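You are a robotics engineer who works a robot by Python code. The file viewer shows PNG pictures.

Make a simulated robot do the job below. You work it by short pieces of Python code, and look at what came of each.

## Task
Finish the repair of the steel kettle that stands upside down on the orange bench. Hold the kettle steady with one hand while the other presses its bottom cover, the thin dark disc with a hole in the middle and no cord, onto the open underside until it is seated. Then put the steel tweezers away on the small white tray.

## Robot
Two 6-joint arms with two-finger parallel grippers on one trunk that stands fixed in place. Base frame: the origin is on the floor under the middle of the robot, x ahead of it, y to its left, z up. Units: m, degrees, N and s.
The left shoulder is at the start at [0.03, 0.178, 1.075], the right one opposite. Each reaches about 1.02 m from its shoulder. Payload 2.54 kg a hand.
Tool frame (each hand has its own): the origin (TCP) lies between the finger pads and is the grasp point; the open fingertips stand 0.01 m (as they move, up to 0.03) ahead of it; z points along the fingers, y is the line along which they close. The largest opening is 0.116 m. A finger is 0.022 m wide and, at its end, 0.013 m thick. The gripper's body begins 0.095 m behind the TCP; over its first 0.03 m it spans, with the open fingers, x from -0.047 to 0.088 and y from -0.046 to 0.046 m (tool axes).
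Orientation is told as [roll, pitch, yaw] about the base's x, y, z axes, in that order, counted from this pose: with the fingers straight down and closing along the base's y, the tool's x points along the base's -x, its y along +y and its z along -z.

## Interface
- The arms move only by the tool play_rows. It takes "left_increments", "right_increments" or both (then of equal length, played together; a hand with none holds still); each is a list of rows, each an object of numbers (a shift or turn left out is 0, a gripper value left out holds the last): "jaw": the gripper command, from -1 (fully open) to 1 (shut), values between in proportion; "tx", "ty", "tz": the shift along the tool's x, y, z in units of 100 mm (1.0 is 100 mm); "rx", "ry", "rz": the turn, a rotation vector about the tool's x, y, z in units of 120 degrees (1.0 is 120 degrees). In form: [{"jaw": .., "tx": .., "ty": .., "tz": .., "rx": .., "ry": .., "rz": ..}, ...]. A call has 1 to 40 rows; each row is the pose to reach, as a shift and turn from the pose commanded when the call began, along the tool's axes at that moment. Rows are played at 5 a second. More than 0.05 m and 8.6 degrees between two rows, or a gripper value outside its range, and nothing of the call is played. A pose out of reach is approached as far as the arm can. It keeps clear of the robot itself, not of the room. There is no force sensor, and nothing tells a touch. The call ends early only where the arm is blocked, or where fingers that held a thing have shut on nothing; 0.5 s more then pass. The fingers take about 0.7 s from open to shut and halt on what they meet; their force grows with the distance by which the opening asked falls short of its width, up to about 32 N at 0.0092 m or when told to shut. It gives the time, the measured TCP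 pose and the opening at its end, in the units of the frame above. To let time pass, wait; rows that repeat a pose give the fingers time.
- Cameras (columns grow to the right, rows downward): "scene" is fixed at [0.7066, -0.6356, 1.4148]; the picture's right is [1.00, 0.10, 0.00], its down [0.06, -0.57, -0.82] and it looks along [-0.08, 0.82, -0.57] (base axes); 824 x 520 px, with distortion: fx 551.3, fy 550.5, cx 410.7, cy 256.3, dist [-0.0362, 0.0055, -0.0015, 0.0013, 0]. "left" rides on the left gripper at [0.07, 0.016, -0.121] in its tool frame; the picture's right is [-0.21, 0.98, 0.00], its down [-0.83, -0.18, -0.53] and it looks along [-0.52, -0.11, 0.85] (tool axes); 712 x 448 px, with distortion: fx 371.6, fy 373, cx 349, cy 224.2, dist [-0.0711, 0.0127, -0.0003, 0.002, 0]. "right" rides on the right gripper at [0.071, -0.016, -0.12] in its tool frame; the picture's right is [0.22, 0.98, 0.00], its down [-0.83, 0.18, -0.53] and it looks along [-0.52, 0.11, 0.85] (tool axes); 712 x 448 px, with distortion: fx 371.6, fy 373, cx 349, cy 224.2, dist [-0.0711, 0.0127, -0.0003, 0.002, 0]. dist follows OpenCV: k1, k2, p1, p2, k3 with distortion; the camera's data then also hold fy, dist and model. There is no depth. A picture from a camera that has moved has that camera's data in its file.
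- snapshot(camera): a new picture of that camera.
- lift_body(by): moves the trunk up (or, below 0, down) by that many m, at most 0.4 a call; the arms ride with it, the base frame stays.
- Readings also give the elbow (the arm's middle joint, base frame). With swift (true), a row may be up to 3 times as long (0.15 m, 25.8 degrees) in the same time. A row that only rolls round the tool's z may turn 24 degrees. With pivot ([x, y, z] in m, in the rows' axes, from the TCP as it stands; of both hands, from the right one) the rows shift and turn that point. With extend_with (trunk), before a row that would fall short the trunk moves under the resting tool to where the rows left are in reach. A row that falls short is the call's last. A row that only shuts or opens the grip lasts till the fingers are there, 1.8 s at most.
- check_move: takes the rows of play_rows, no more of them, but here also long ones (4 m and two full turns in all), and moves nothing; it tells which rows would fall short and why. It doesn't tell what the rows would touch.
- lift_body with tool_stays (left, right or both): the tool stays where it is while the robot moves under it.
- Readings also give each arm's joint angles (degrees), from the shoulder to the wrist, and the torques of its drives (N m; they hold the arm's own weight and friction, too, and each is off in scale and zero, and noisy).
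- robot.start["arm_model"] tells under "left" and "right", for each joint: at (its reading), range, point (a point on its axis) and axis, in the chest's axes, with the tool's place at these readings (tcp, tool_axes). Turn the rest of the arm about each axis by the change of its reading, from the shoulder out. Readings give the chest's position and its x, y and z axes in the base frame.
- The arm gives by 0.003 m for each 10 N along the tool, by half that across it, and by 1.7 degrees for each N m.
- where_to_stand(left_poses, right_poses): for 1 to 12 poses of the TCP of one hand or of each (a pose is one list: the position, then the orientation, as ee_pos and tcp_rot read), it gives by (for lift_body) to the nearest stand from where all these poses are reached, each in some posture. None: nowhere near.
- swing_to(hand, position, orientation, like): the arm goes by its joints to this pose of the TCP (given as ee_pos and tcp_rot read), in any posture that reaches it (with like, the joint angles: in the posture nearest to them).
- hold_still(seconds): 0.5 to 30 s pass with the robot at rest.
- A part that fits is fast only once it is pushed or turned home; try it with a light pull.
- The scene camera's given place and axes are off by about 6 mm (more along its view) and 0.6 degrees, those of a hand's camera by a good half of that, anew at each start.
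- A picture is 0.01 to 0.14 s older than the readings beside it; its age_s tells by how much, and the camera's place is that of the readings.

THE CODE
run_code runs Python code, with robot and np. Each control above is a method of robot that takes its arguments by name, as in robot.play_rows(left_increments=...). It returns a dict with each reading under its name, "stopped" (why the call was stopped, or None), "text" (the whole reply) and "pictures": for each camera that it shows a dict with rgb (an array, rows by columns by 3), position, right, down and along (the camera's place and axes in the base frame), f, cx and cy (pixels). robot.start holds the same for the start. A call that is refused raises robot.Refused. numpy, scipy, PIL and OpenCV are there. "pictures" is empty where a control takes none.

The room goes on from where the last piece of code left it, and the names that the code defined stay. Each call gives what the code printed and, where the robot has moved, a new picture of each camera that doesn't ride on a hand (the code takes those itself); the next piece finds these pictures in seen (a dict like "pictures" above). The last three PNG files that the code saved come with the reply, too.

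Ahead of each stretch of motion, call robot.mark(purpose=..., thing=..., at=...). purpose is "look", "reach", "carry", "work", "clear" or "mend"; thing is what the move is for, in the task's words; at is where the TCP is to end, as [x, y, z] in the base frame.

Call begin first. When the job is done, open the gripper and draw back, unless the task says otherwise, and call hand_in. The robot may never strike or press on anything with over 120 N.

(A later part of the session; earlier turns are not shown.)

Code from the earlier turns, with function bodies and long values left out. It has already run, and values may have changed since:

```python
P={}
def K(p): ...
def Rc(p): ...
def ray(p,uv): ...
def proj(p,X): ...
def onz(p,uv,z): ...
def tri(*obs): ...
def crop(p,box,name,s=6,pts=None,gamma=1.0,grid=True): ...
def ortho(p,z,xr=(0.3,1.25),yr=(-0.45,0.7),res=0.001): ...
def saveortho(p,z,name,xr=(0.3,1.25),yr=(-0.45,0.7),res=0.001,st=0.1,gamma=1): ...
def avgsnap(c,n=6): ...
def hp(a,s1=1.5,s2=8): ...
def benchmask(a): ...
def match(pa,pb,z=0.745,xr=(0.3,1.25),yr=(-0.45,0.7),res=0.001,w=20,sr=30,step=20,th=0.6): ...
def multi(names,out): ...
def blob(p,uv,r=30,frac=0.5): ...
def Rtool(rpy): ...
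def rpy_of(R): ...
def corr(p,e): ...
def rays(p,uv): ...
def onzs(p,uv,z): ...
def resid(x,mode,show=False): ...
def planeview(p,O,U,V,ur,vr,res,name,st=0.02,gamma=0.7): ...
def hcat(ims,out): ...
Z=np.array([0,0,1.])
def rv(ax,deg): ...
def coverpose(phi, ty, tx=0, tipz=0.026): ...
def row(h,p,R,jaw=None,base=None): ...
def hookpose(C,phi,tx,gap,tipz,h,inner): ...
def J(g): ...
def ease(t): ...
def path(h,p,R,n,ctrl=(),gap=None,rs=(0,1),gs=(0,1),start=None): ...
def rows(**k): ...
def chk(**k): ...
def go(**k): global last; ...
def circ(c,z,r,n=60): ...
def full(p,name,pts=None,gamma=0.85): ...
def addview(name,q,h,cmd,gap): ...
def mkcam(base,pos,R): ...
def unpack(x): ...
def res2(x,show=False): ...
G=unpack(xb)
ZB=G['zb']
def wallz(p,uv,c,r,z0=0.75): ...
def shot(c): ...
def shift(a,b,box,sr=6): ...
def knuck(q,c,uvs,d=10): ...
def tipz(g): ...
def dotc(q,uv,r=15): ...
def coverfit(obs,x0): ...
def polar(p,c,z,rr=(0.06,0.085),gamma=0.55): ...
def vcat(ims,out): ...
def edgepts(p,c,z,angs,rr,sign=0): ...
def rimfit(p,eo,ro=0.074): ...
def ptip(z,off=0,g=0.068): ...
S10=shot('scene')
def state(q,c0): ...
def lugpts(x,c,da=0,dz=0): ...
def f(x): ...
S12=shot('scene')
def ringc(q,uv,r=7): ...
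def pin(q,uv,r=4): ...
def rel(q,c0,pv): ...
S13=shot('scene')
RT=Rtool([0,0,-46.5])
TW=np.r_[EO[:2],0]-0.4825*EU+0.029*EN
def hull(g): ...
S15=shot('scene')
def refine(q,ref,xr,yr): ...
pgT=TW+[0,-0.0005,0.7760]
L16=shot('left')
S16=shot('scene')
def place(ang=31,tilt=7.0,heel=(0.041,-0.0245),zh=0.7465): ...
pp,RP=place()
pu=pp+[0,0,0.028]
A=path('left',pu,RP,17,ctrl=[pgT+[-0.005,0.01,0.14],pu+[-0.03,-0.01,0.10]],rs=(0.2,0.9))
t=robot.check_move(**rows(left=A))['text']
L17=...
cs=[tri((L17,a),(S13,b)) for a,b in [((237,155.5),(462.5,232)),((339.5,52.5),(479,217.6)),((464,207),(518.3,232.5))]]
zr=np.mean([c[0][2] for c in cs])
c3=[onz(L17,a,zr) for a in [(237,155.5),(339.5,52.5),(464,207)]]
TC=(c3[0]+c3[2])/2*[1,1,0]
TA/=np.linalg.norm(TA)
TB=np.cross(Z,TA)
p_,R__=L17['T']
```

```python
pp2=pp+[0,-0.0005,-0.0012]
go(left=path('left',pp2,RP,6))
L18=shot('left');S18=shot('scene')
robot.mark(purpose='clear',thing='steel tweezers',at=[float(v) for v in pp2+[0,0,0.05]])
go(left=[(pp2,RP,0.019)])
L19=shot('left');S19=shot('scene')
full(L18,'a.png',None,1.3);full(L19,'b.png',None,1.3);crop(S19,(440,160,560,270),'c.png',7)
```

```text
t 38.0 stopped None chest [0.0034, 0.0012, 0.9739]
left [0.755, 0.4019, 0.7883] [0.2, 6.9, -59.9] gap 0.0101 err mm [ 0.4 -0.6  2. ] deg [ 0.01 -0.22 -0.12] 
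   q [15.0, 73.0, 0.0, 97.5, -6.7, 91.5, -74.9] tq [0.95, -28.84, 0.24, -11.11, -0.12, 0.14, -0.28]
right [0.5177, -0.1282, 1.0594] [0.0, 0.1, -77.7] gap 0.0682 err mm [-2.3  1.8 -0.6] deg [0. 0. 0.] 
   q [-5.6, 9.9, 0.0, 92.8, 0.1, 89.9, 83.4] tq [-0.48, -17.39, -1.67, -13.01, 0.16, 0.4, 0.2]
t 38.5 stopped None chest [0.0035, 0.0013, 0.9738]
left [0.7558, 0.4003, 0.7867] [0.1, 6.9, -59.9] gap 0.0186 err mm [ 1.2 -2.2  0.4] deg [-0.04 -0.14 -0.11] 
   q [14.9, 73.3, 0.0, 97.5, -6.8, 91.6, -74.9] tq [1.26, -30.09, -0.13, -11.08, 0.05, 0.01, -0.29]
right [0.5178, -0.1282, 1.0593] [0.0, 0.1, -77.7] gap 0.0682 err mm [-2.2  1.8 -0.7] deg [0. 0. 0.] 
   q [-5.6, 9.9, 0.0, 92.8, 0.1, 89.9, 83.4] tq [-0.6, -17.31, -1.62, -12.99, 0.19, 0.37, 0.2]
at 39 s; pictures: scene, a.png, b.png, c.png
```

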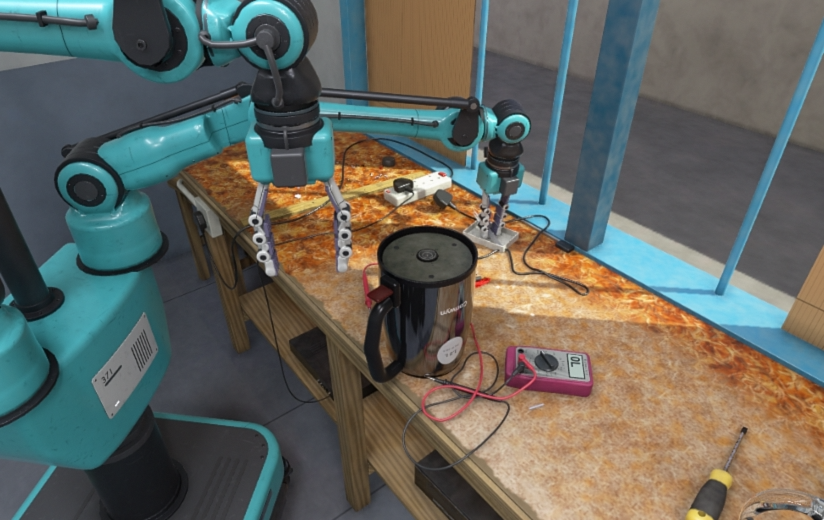

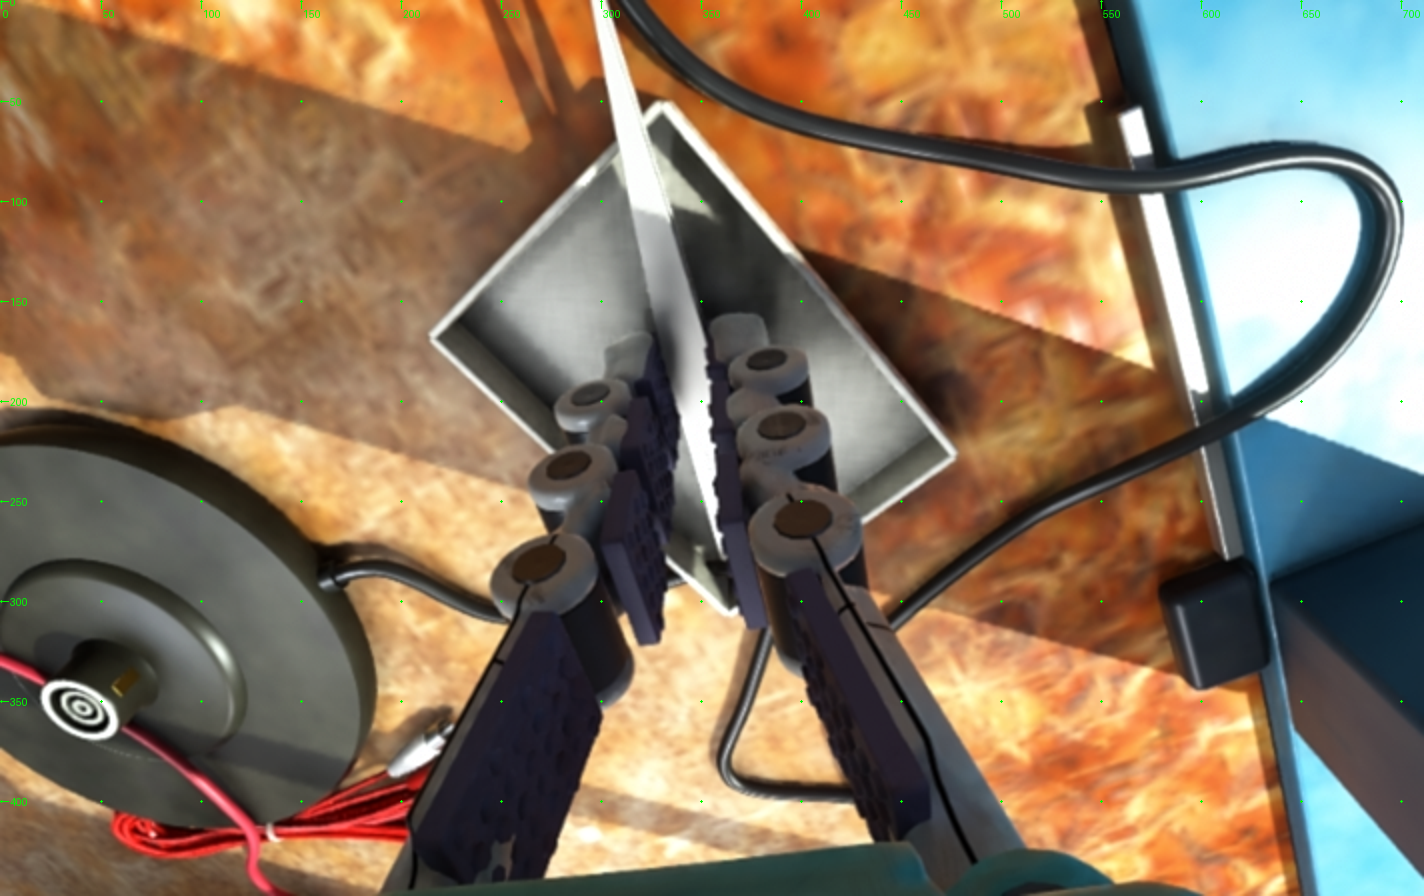

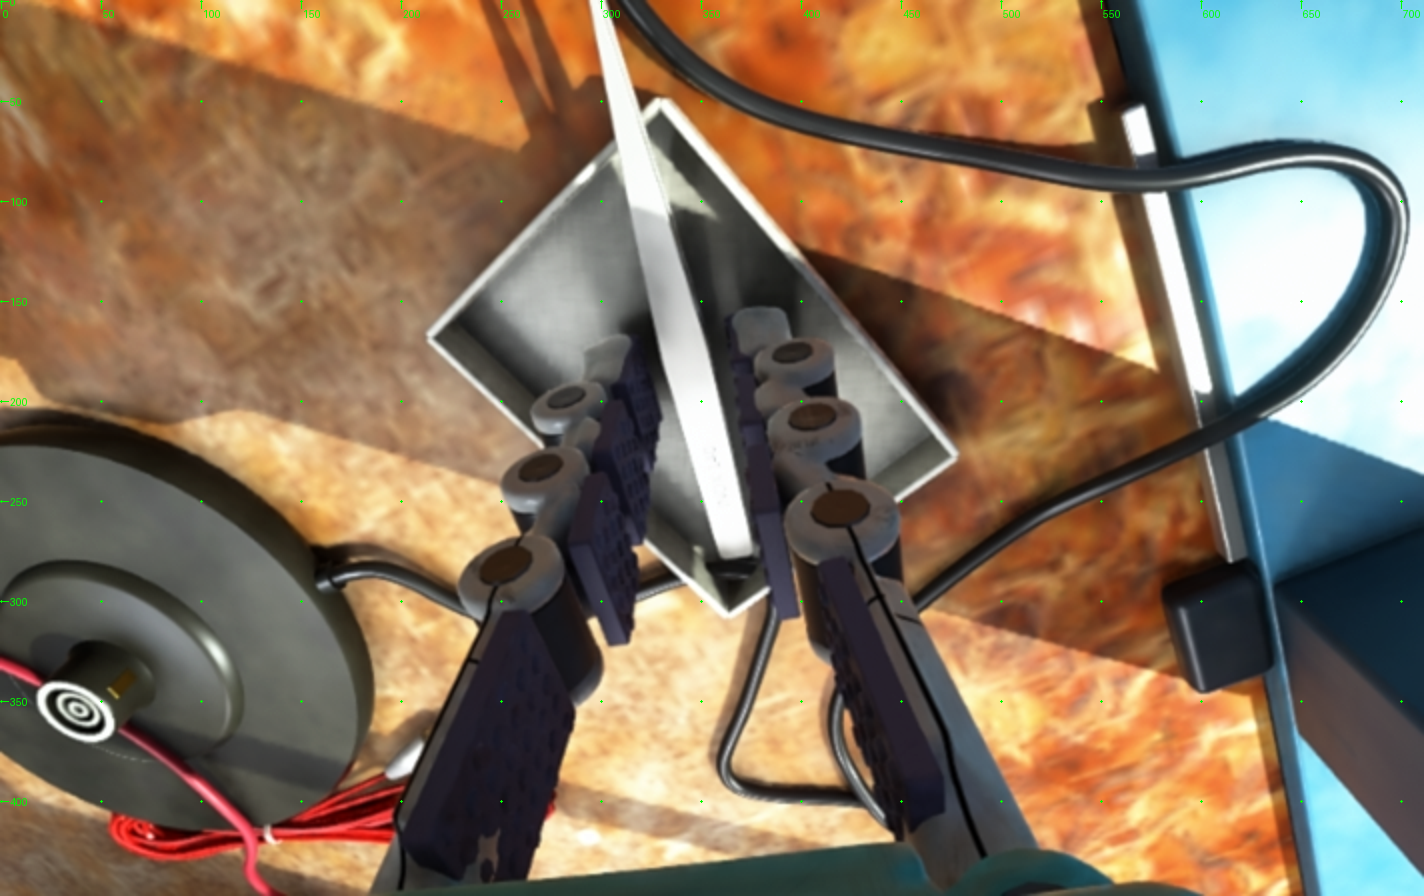

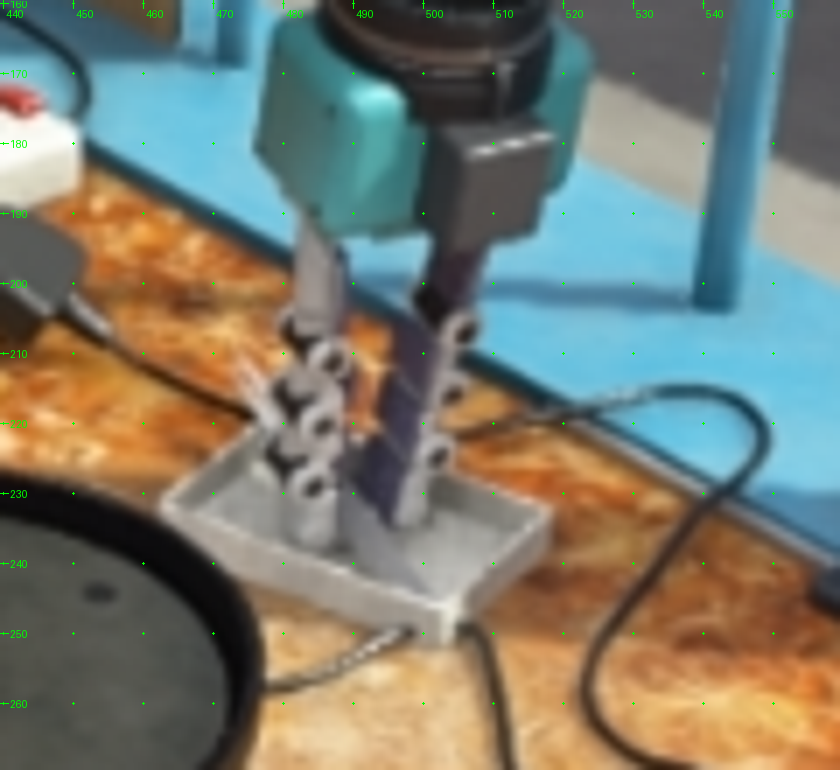

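```python
pe=np.array([0.59,0.33,0.99])
A=path('left',pe,Rtool([0,0,-59.8]),12,ctrl=[pp2+[0,0,0.13]],gap=0.116,rs=(0.25,1),gs=(0.34,0.85))
t=robot.check_move(**rows(left=A))['text'];print(t)
if 'every row' in t:
    robot.mark(purpose='clear',thing='steel tweezers',at=[float(v) for v in pe])
    go(left=A)
    L20=shot('left');S20=shot('scene');R20=shot('right')
    print('cover',shift(S13,S20,(426,272,436,278),4),'kettle',shift(P['scene'],S20,(435,335,465,365)),'switch',shift(P['scene'],S20,(366,283,395,298)),'tray',shift(P['scene'],S20,(500,228,522,252)),'meter',shift(P['scene'],S20,(505,345,595,395)))
    full(L20,'a.png',None,1.2);crop(S20,(350,190,560,390),'c.png',5)
```

```text
every row is in reach
t 41.5 stopped None chest [0.0033, 0.0007, 0.9739]
left [0.5887, 0.3282, 0.9901] [0.0, 0.0, -59.9] gap 0.1161 err mm [-1.3 -1.8  0.1] deg [ 0.   0.  -0.1] 
   q [15.0, 25.5, 0.0, 99.6, 0.0, 89.8, -74.9] tq [1.33, -19.97, 0.07, -10.86, 0.19, 0.04, -0.24]
right [0.5178, -0.1285, 1.0593] [0.0, 0.1, -77.7] gap 0.0682 err mm [-2.2  1.5 -0.7] deg [0. 0. 0.] 
   q [-5.6, 10.1, 0.0, 92.9, 0.1, 90.0, 83.4] tq [-0.64, -18.25, -1.8, -13.1, 0.23, 0.33, 0.22]
cover (np.float32(-0.03), np.float32(-0.13), 1.0) kettle (np.float32(-1.01), np.float32(0.64), 0.99) switch (np.float32(-0.82), np.float32(0.53), 0.97) tray (np.float32(0.07), np.float32(-0.01), 0.99) meter (np.float32(-0.0), np.float32(0.01), 1.0)
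at 41 s; pictures: scene, a.png, c.png
```

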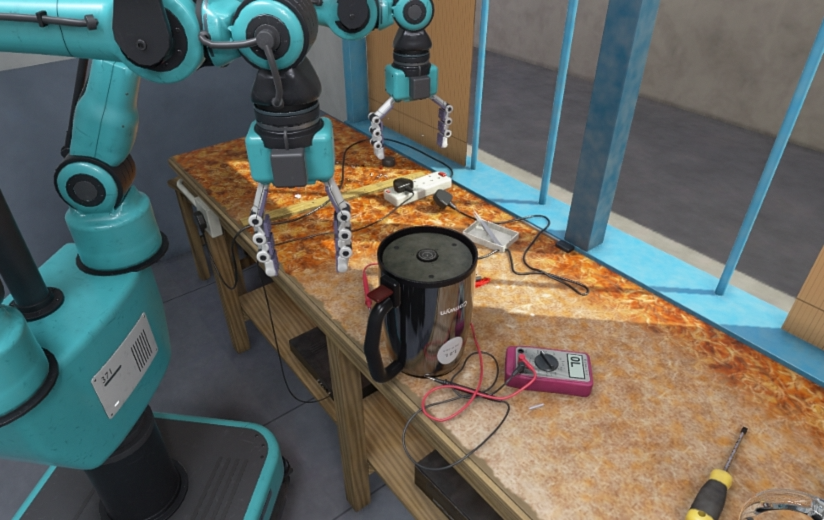

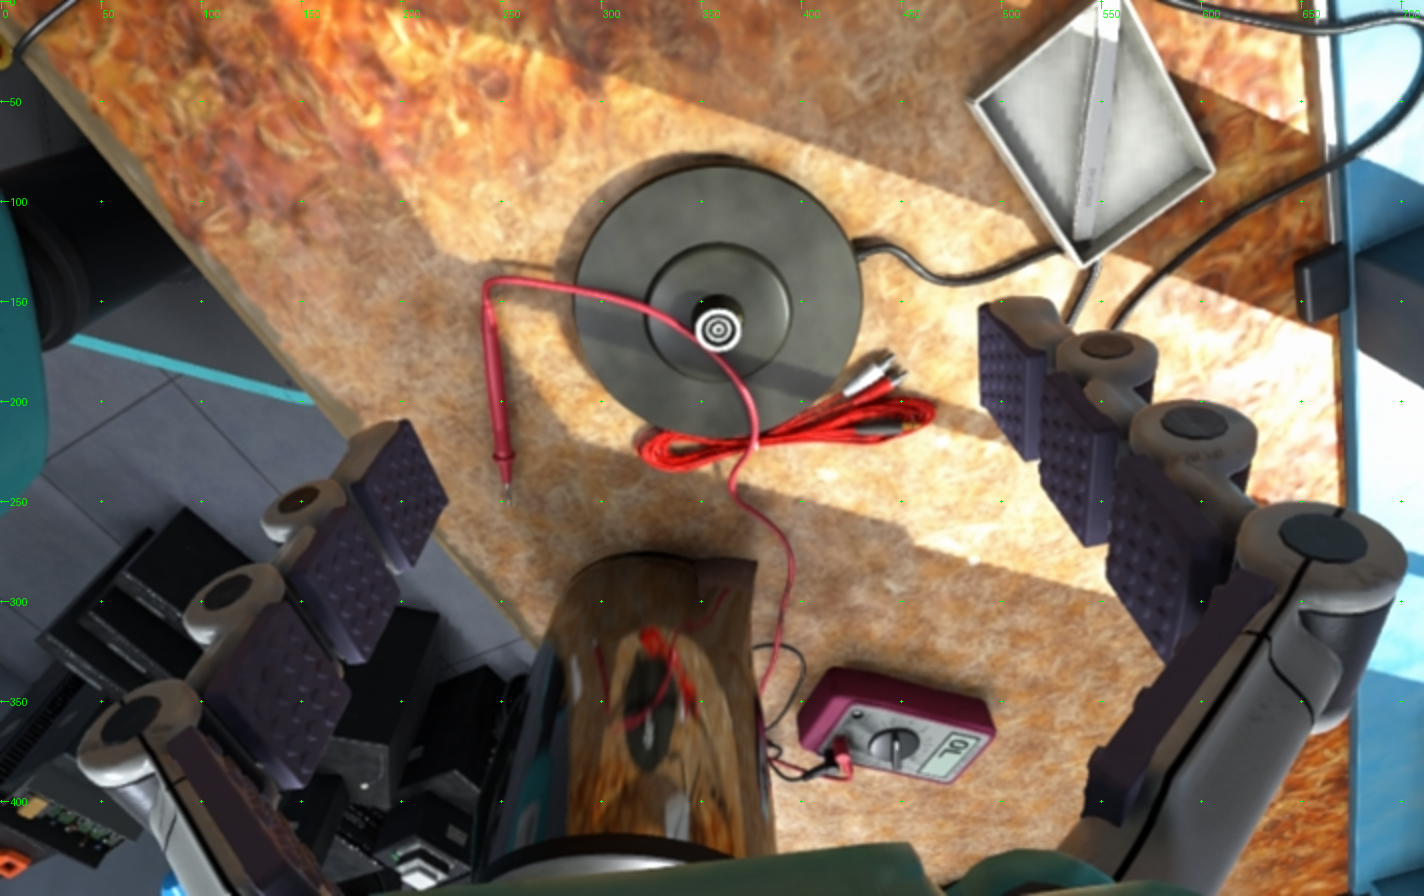

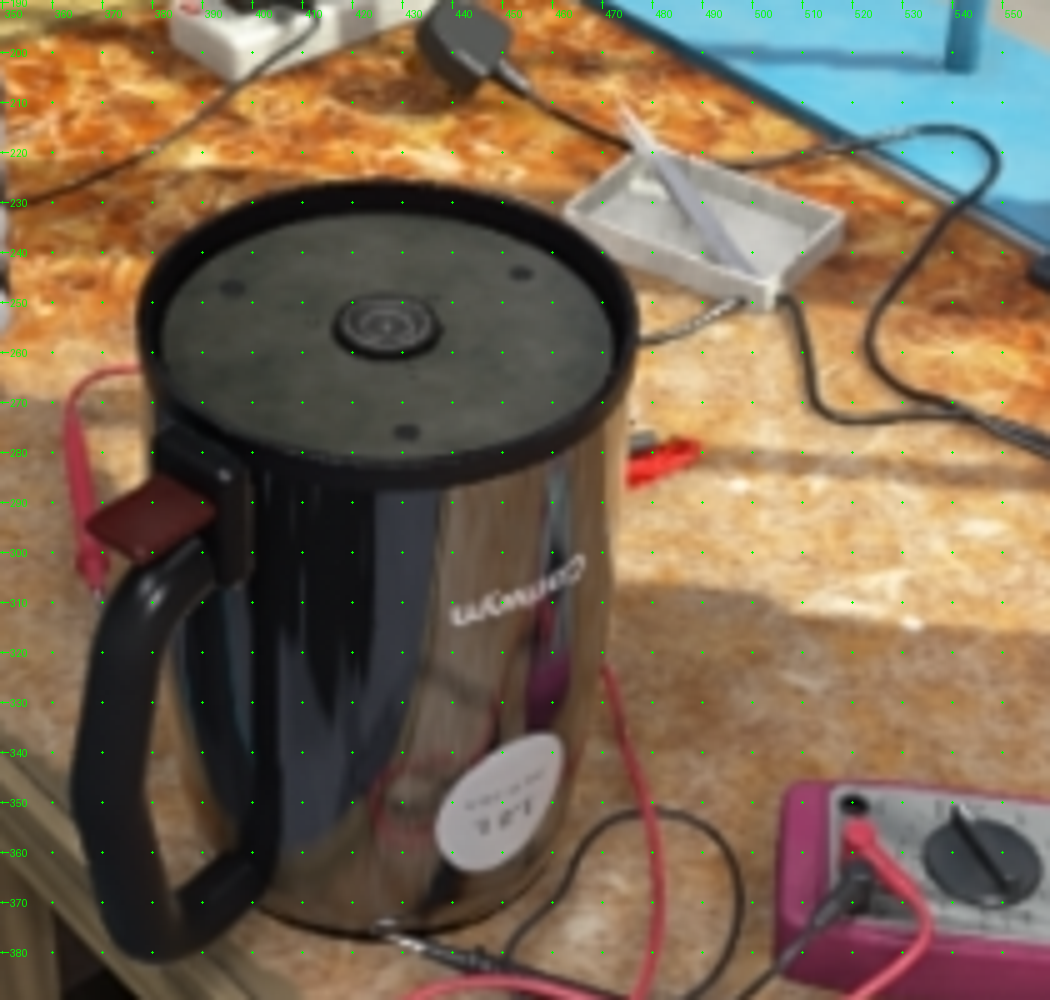

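```python
for n,q in [('before press',S10),('pressed',S12),('unloaded',S13),('hands off',S15),('now',S20),('now2',shot('scene'))]:
    print(n,'dot',shift(S10,q,(426,272,436,278),5),'far edge',shift(S10,q,(408,229,446,238),3)[1],'coupler',shift(S10,q,(420,250,433,258),3))
```

```text
before press dot (np.float32(0.01), np.float32(-0.06), 1.0) far edge 0.07 coupler (np.float32(-0.06), np.float32(0.01), 1.0)
pressed dot (np.float32(0.21), np.float32(0.65), 0.96) far edge 0.65 coupler (np.float32(-0.1), np.float32(-0.01), 0.95)
unloaded dot (np.float32(0.22), np.float32(0.65), 0.96) far edge 0.61 coupler (np.float32(-0.03), np.float32(0.01), 0.99)
hands off dot (np.float32(0.17), np.float32(0.67), 0.97) far edge 0.61 coupler (np.float32(-0.07), np.float32(0.01), 0.96)
now dot (np.float32(0.17), np.float32(0.65), 0.96) far edge 0.61 coupler (np.float32(-0.07), np.float32(-0.0), 0.96)
now2 dot (np.float32(0.17), np.float32(0.65), 0.96) far edge 0.62 coupler (np.float32(-0.08), np.float32(-0.01), 0.96)
at 41 s; pictures: none, as the robot has not moved
```

Request:
hand_in()

```text
Handed in.
```

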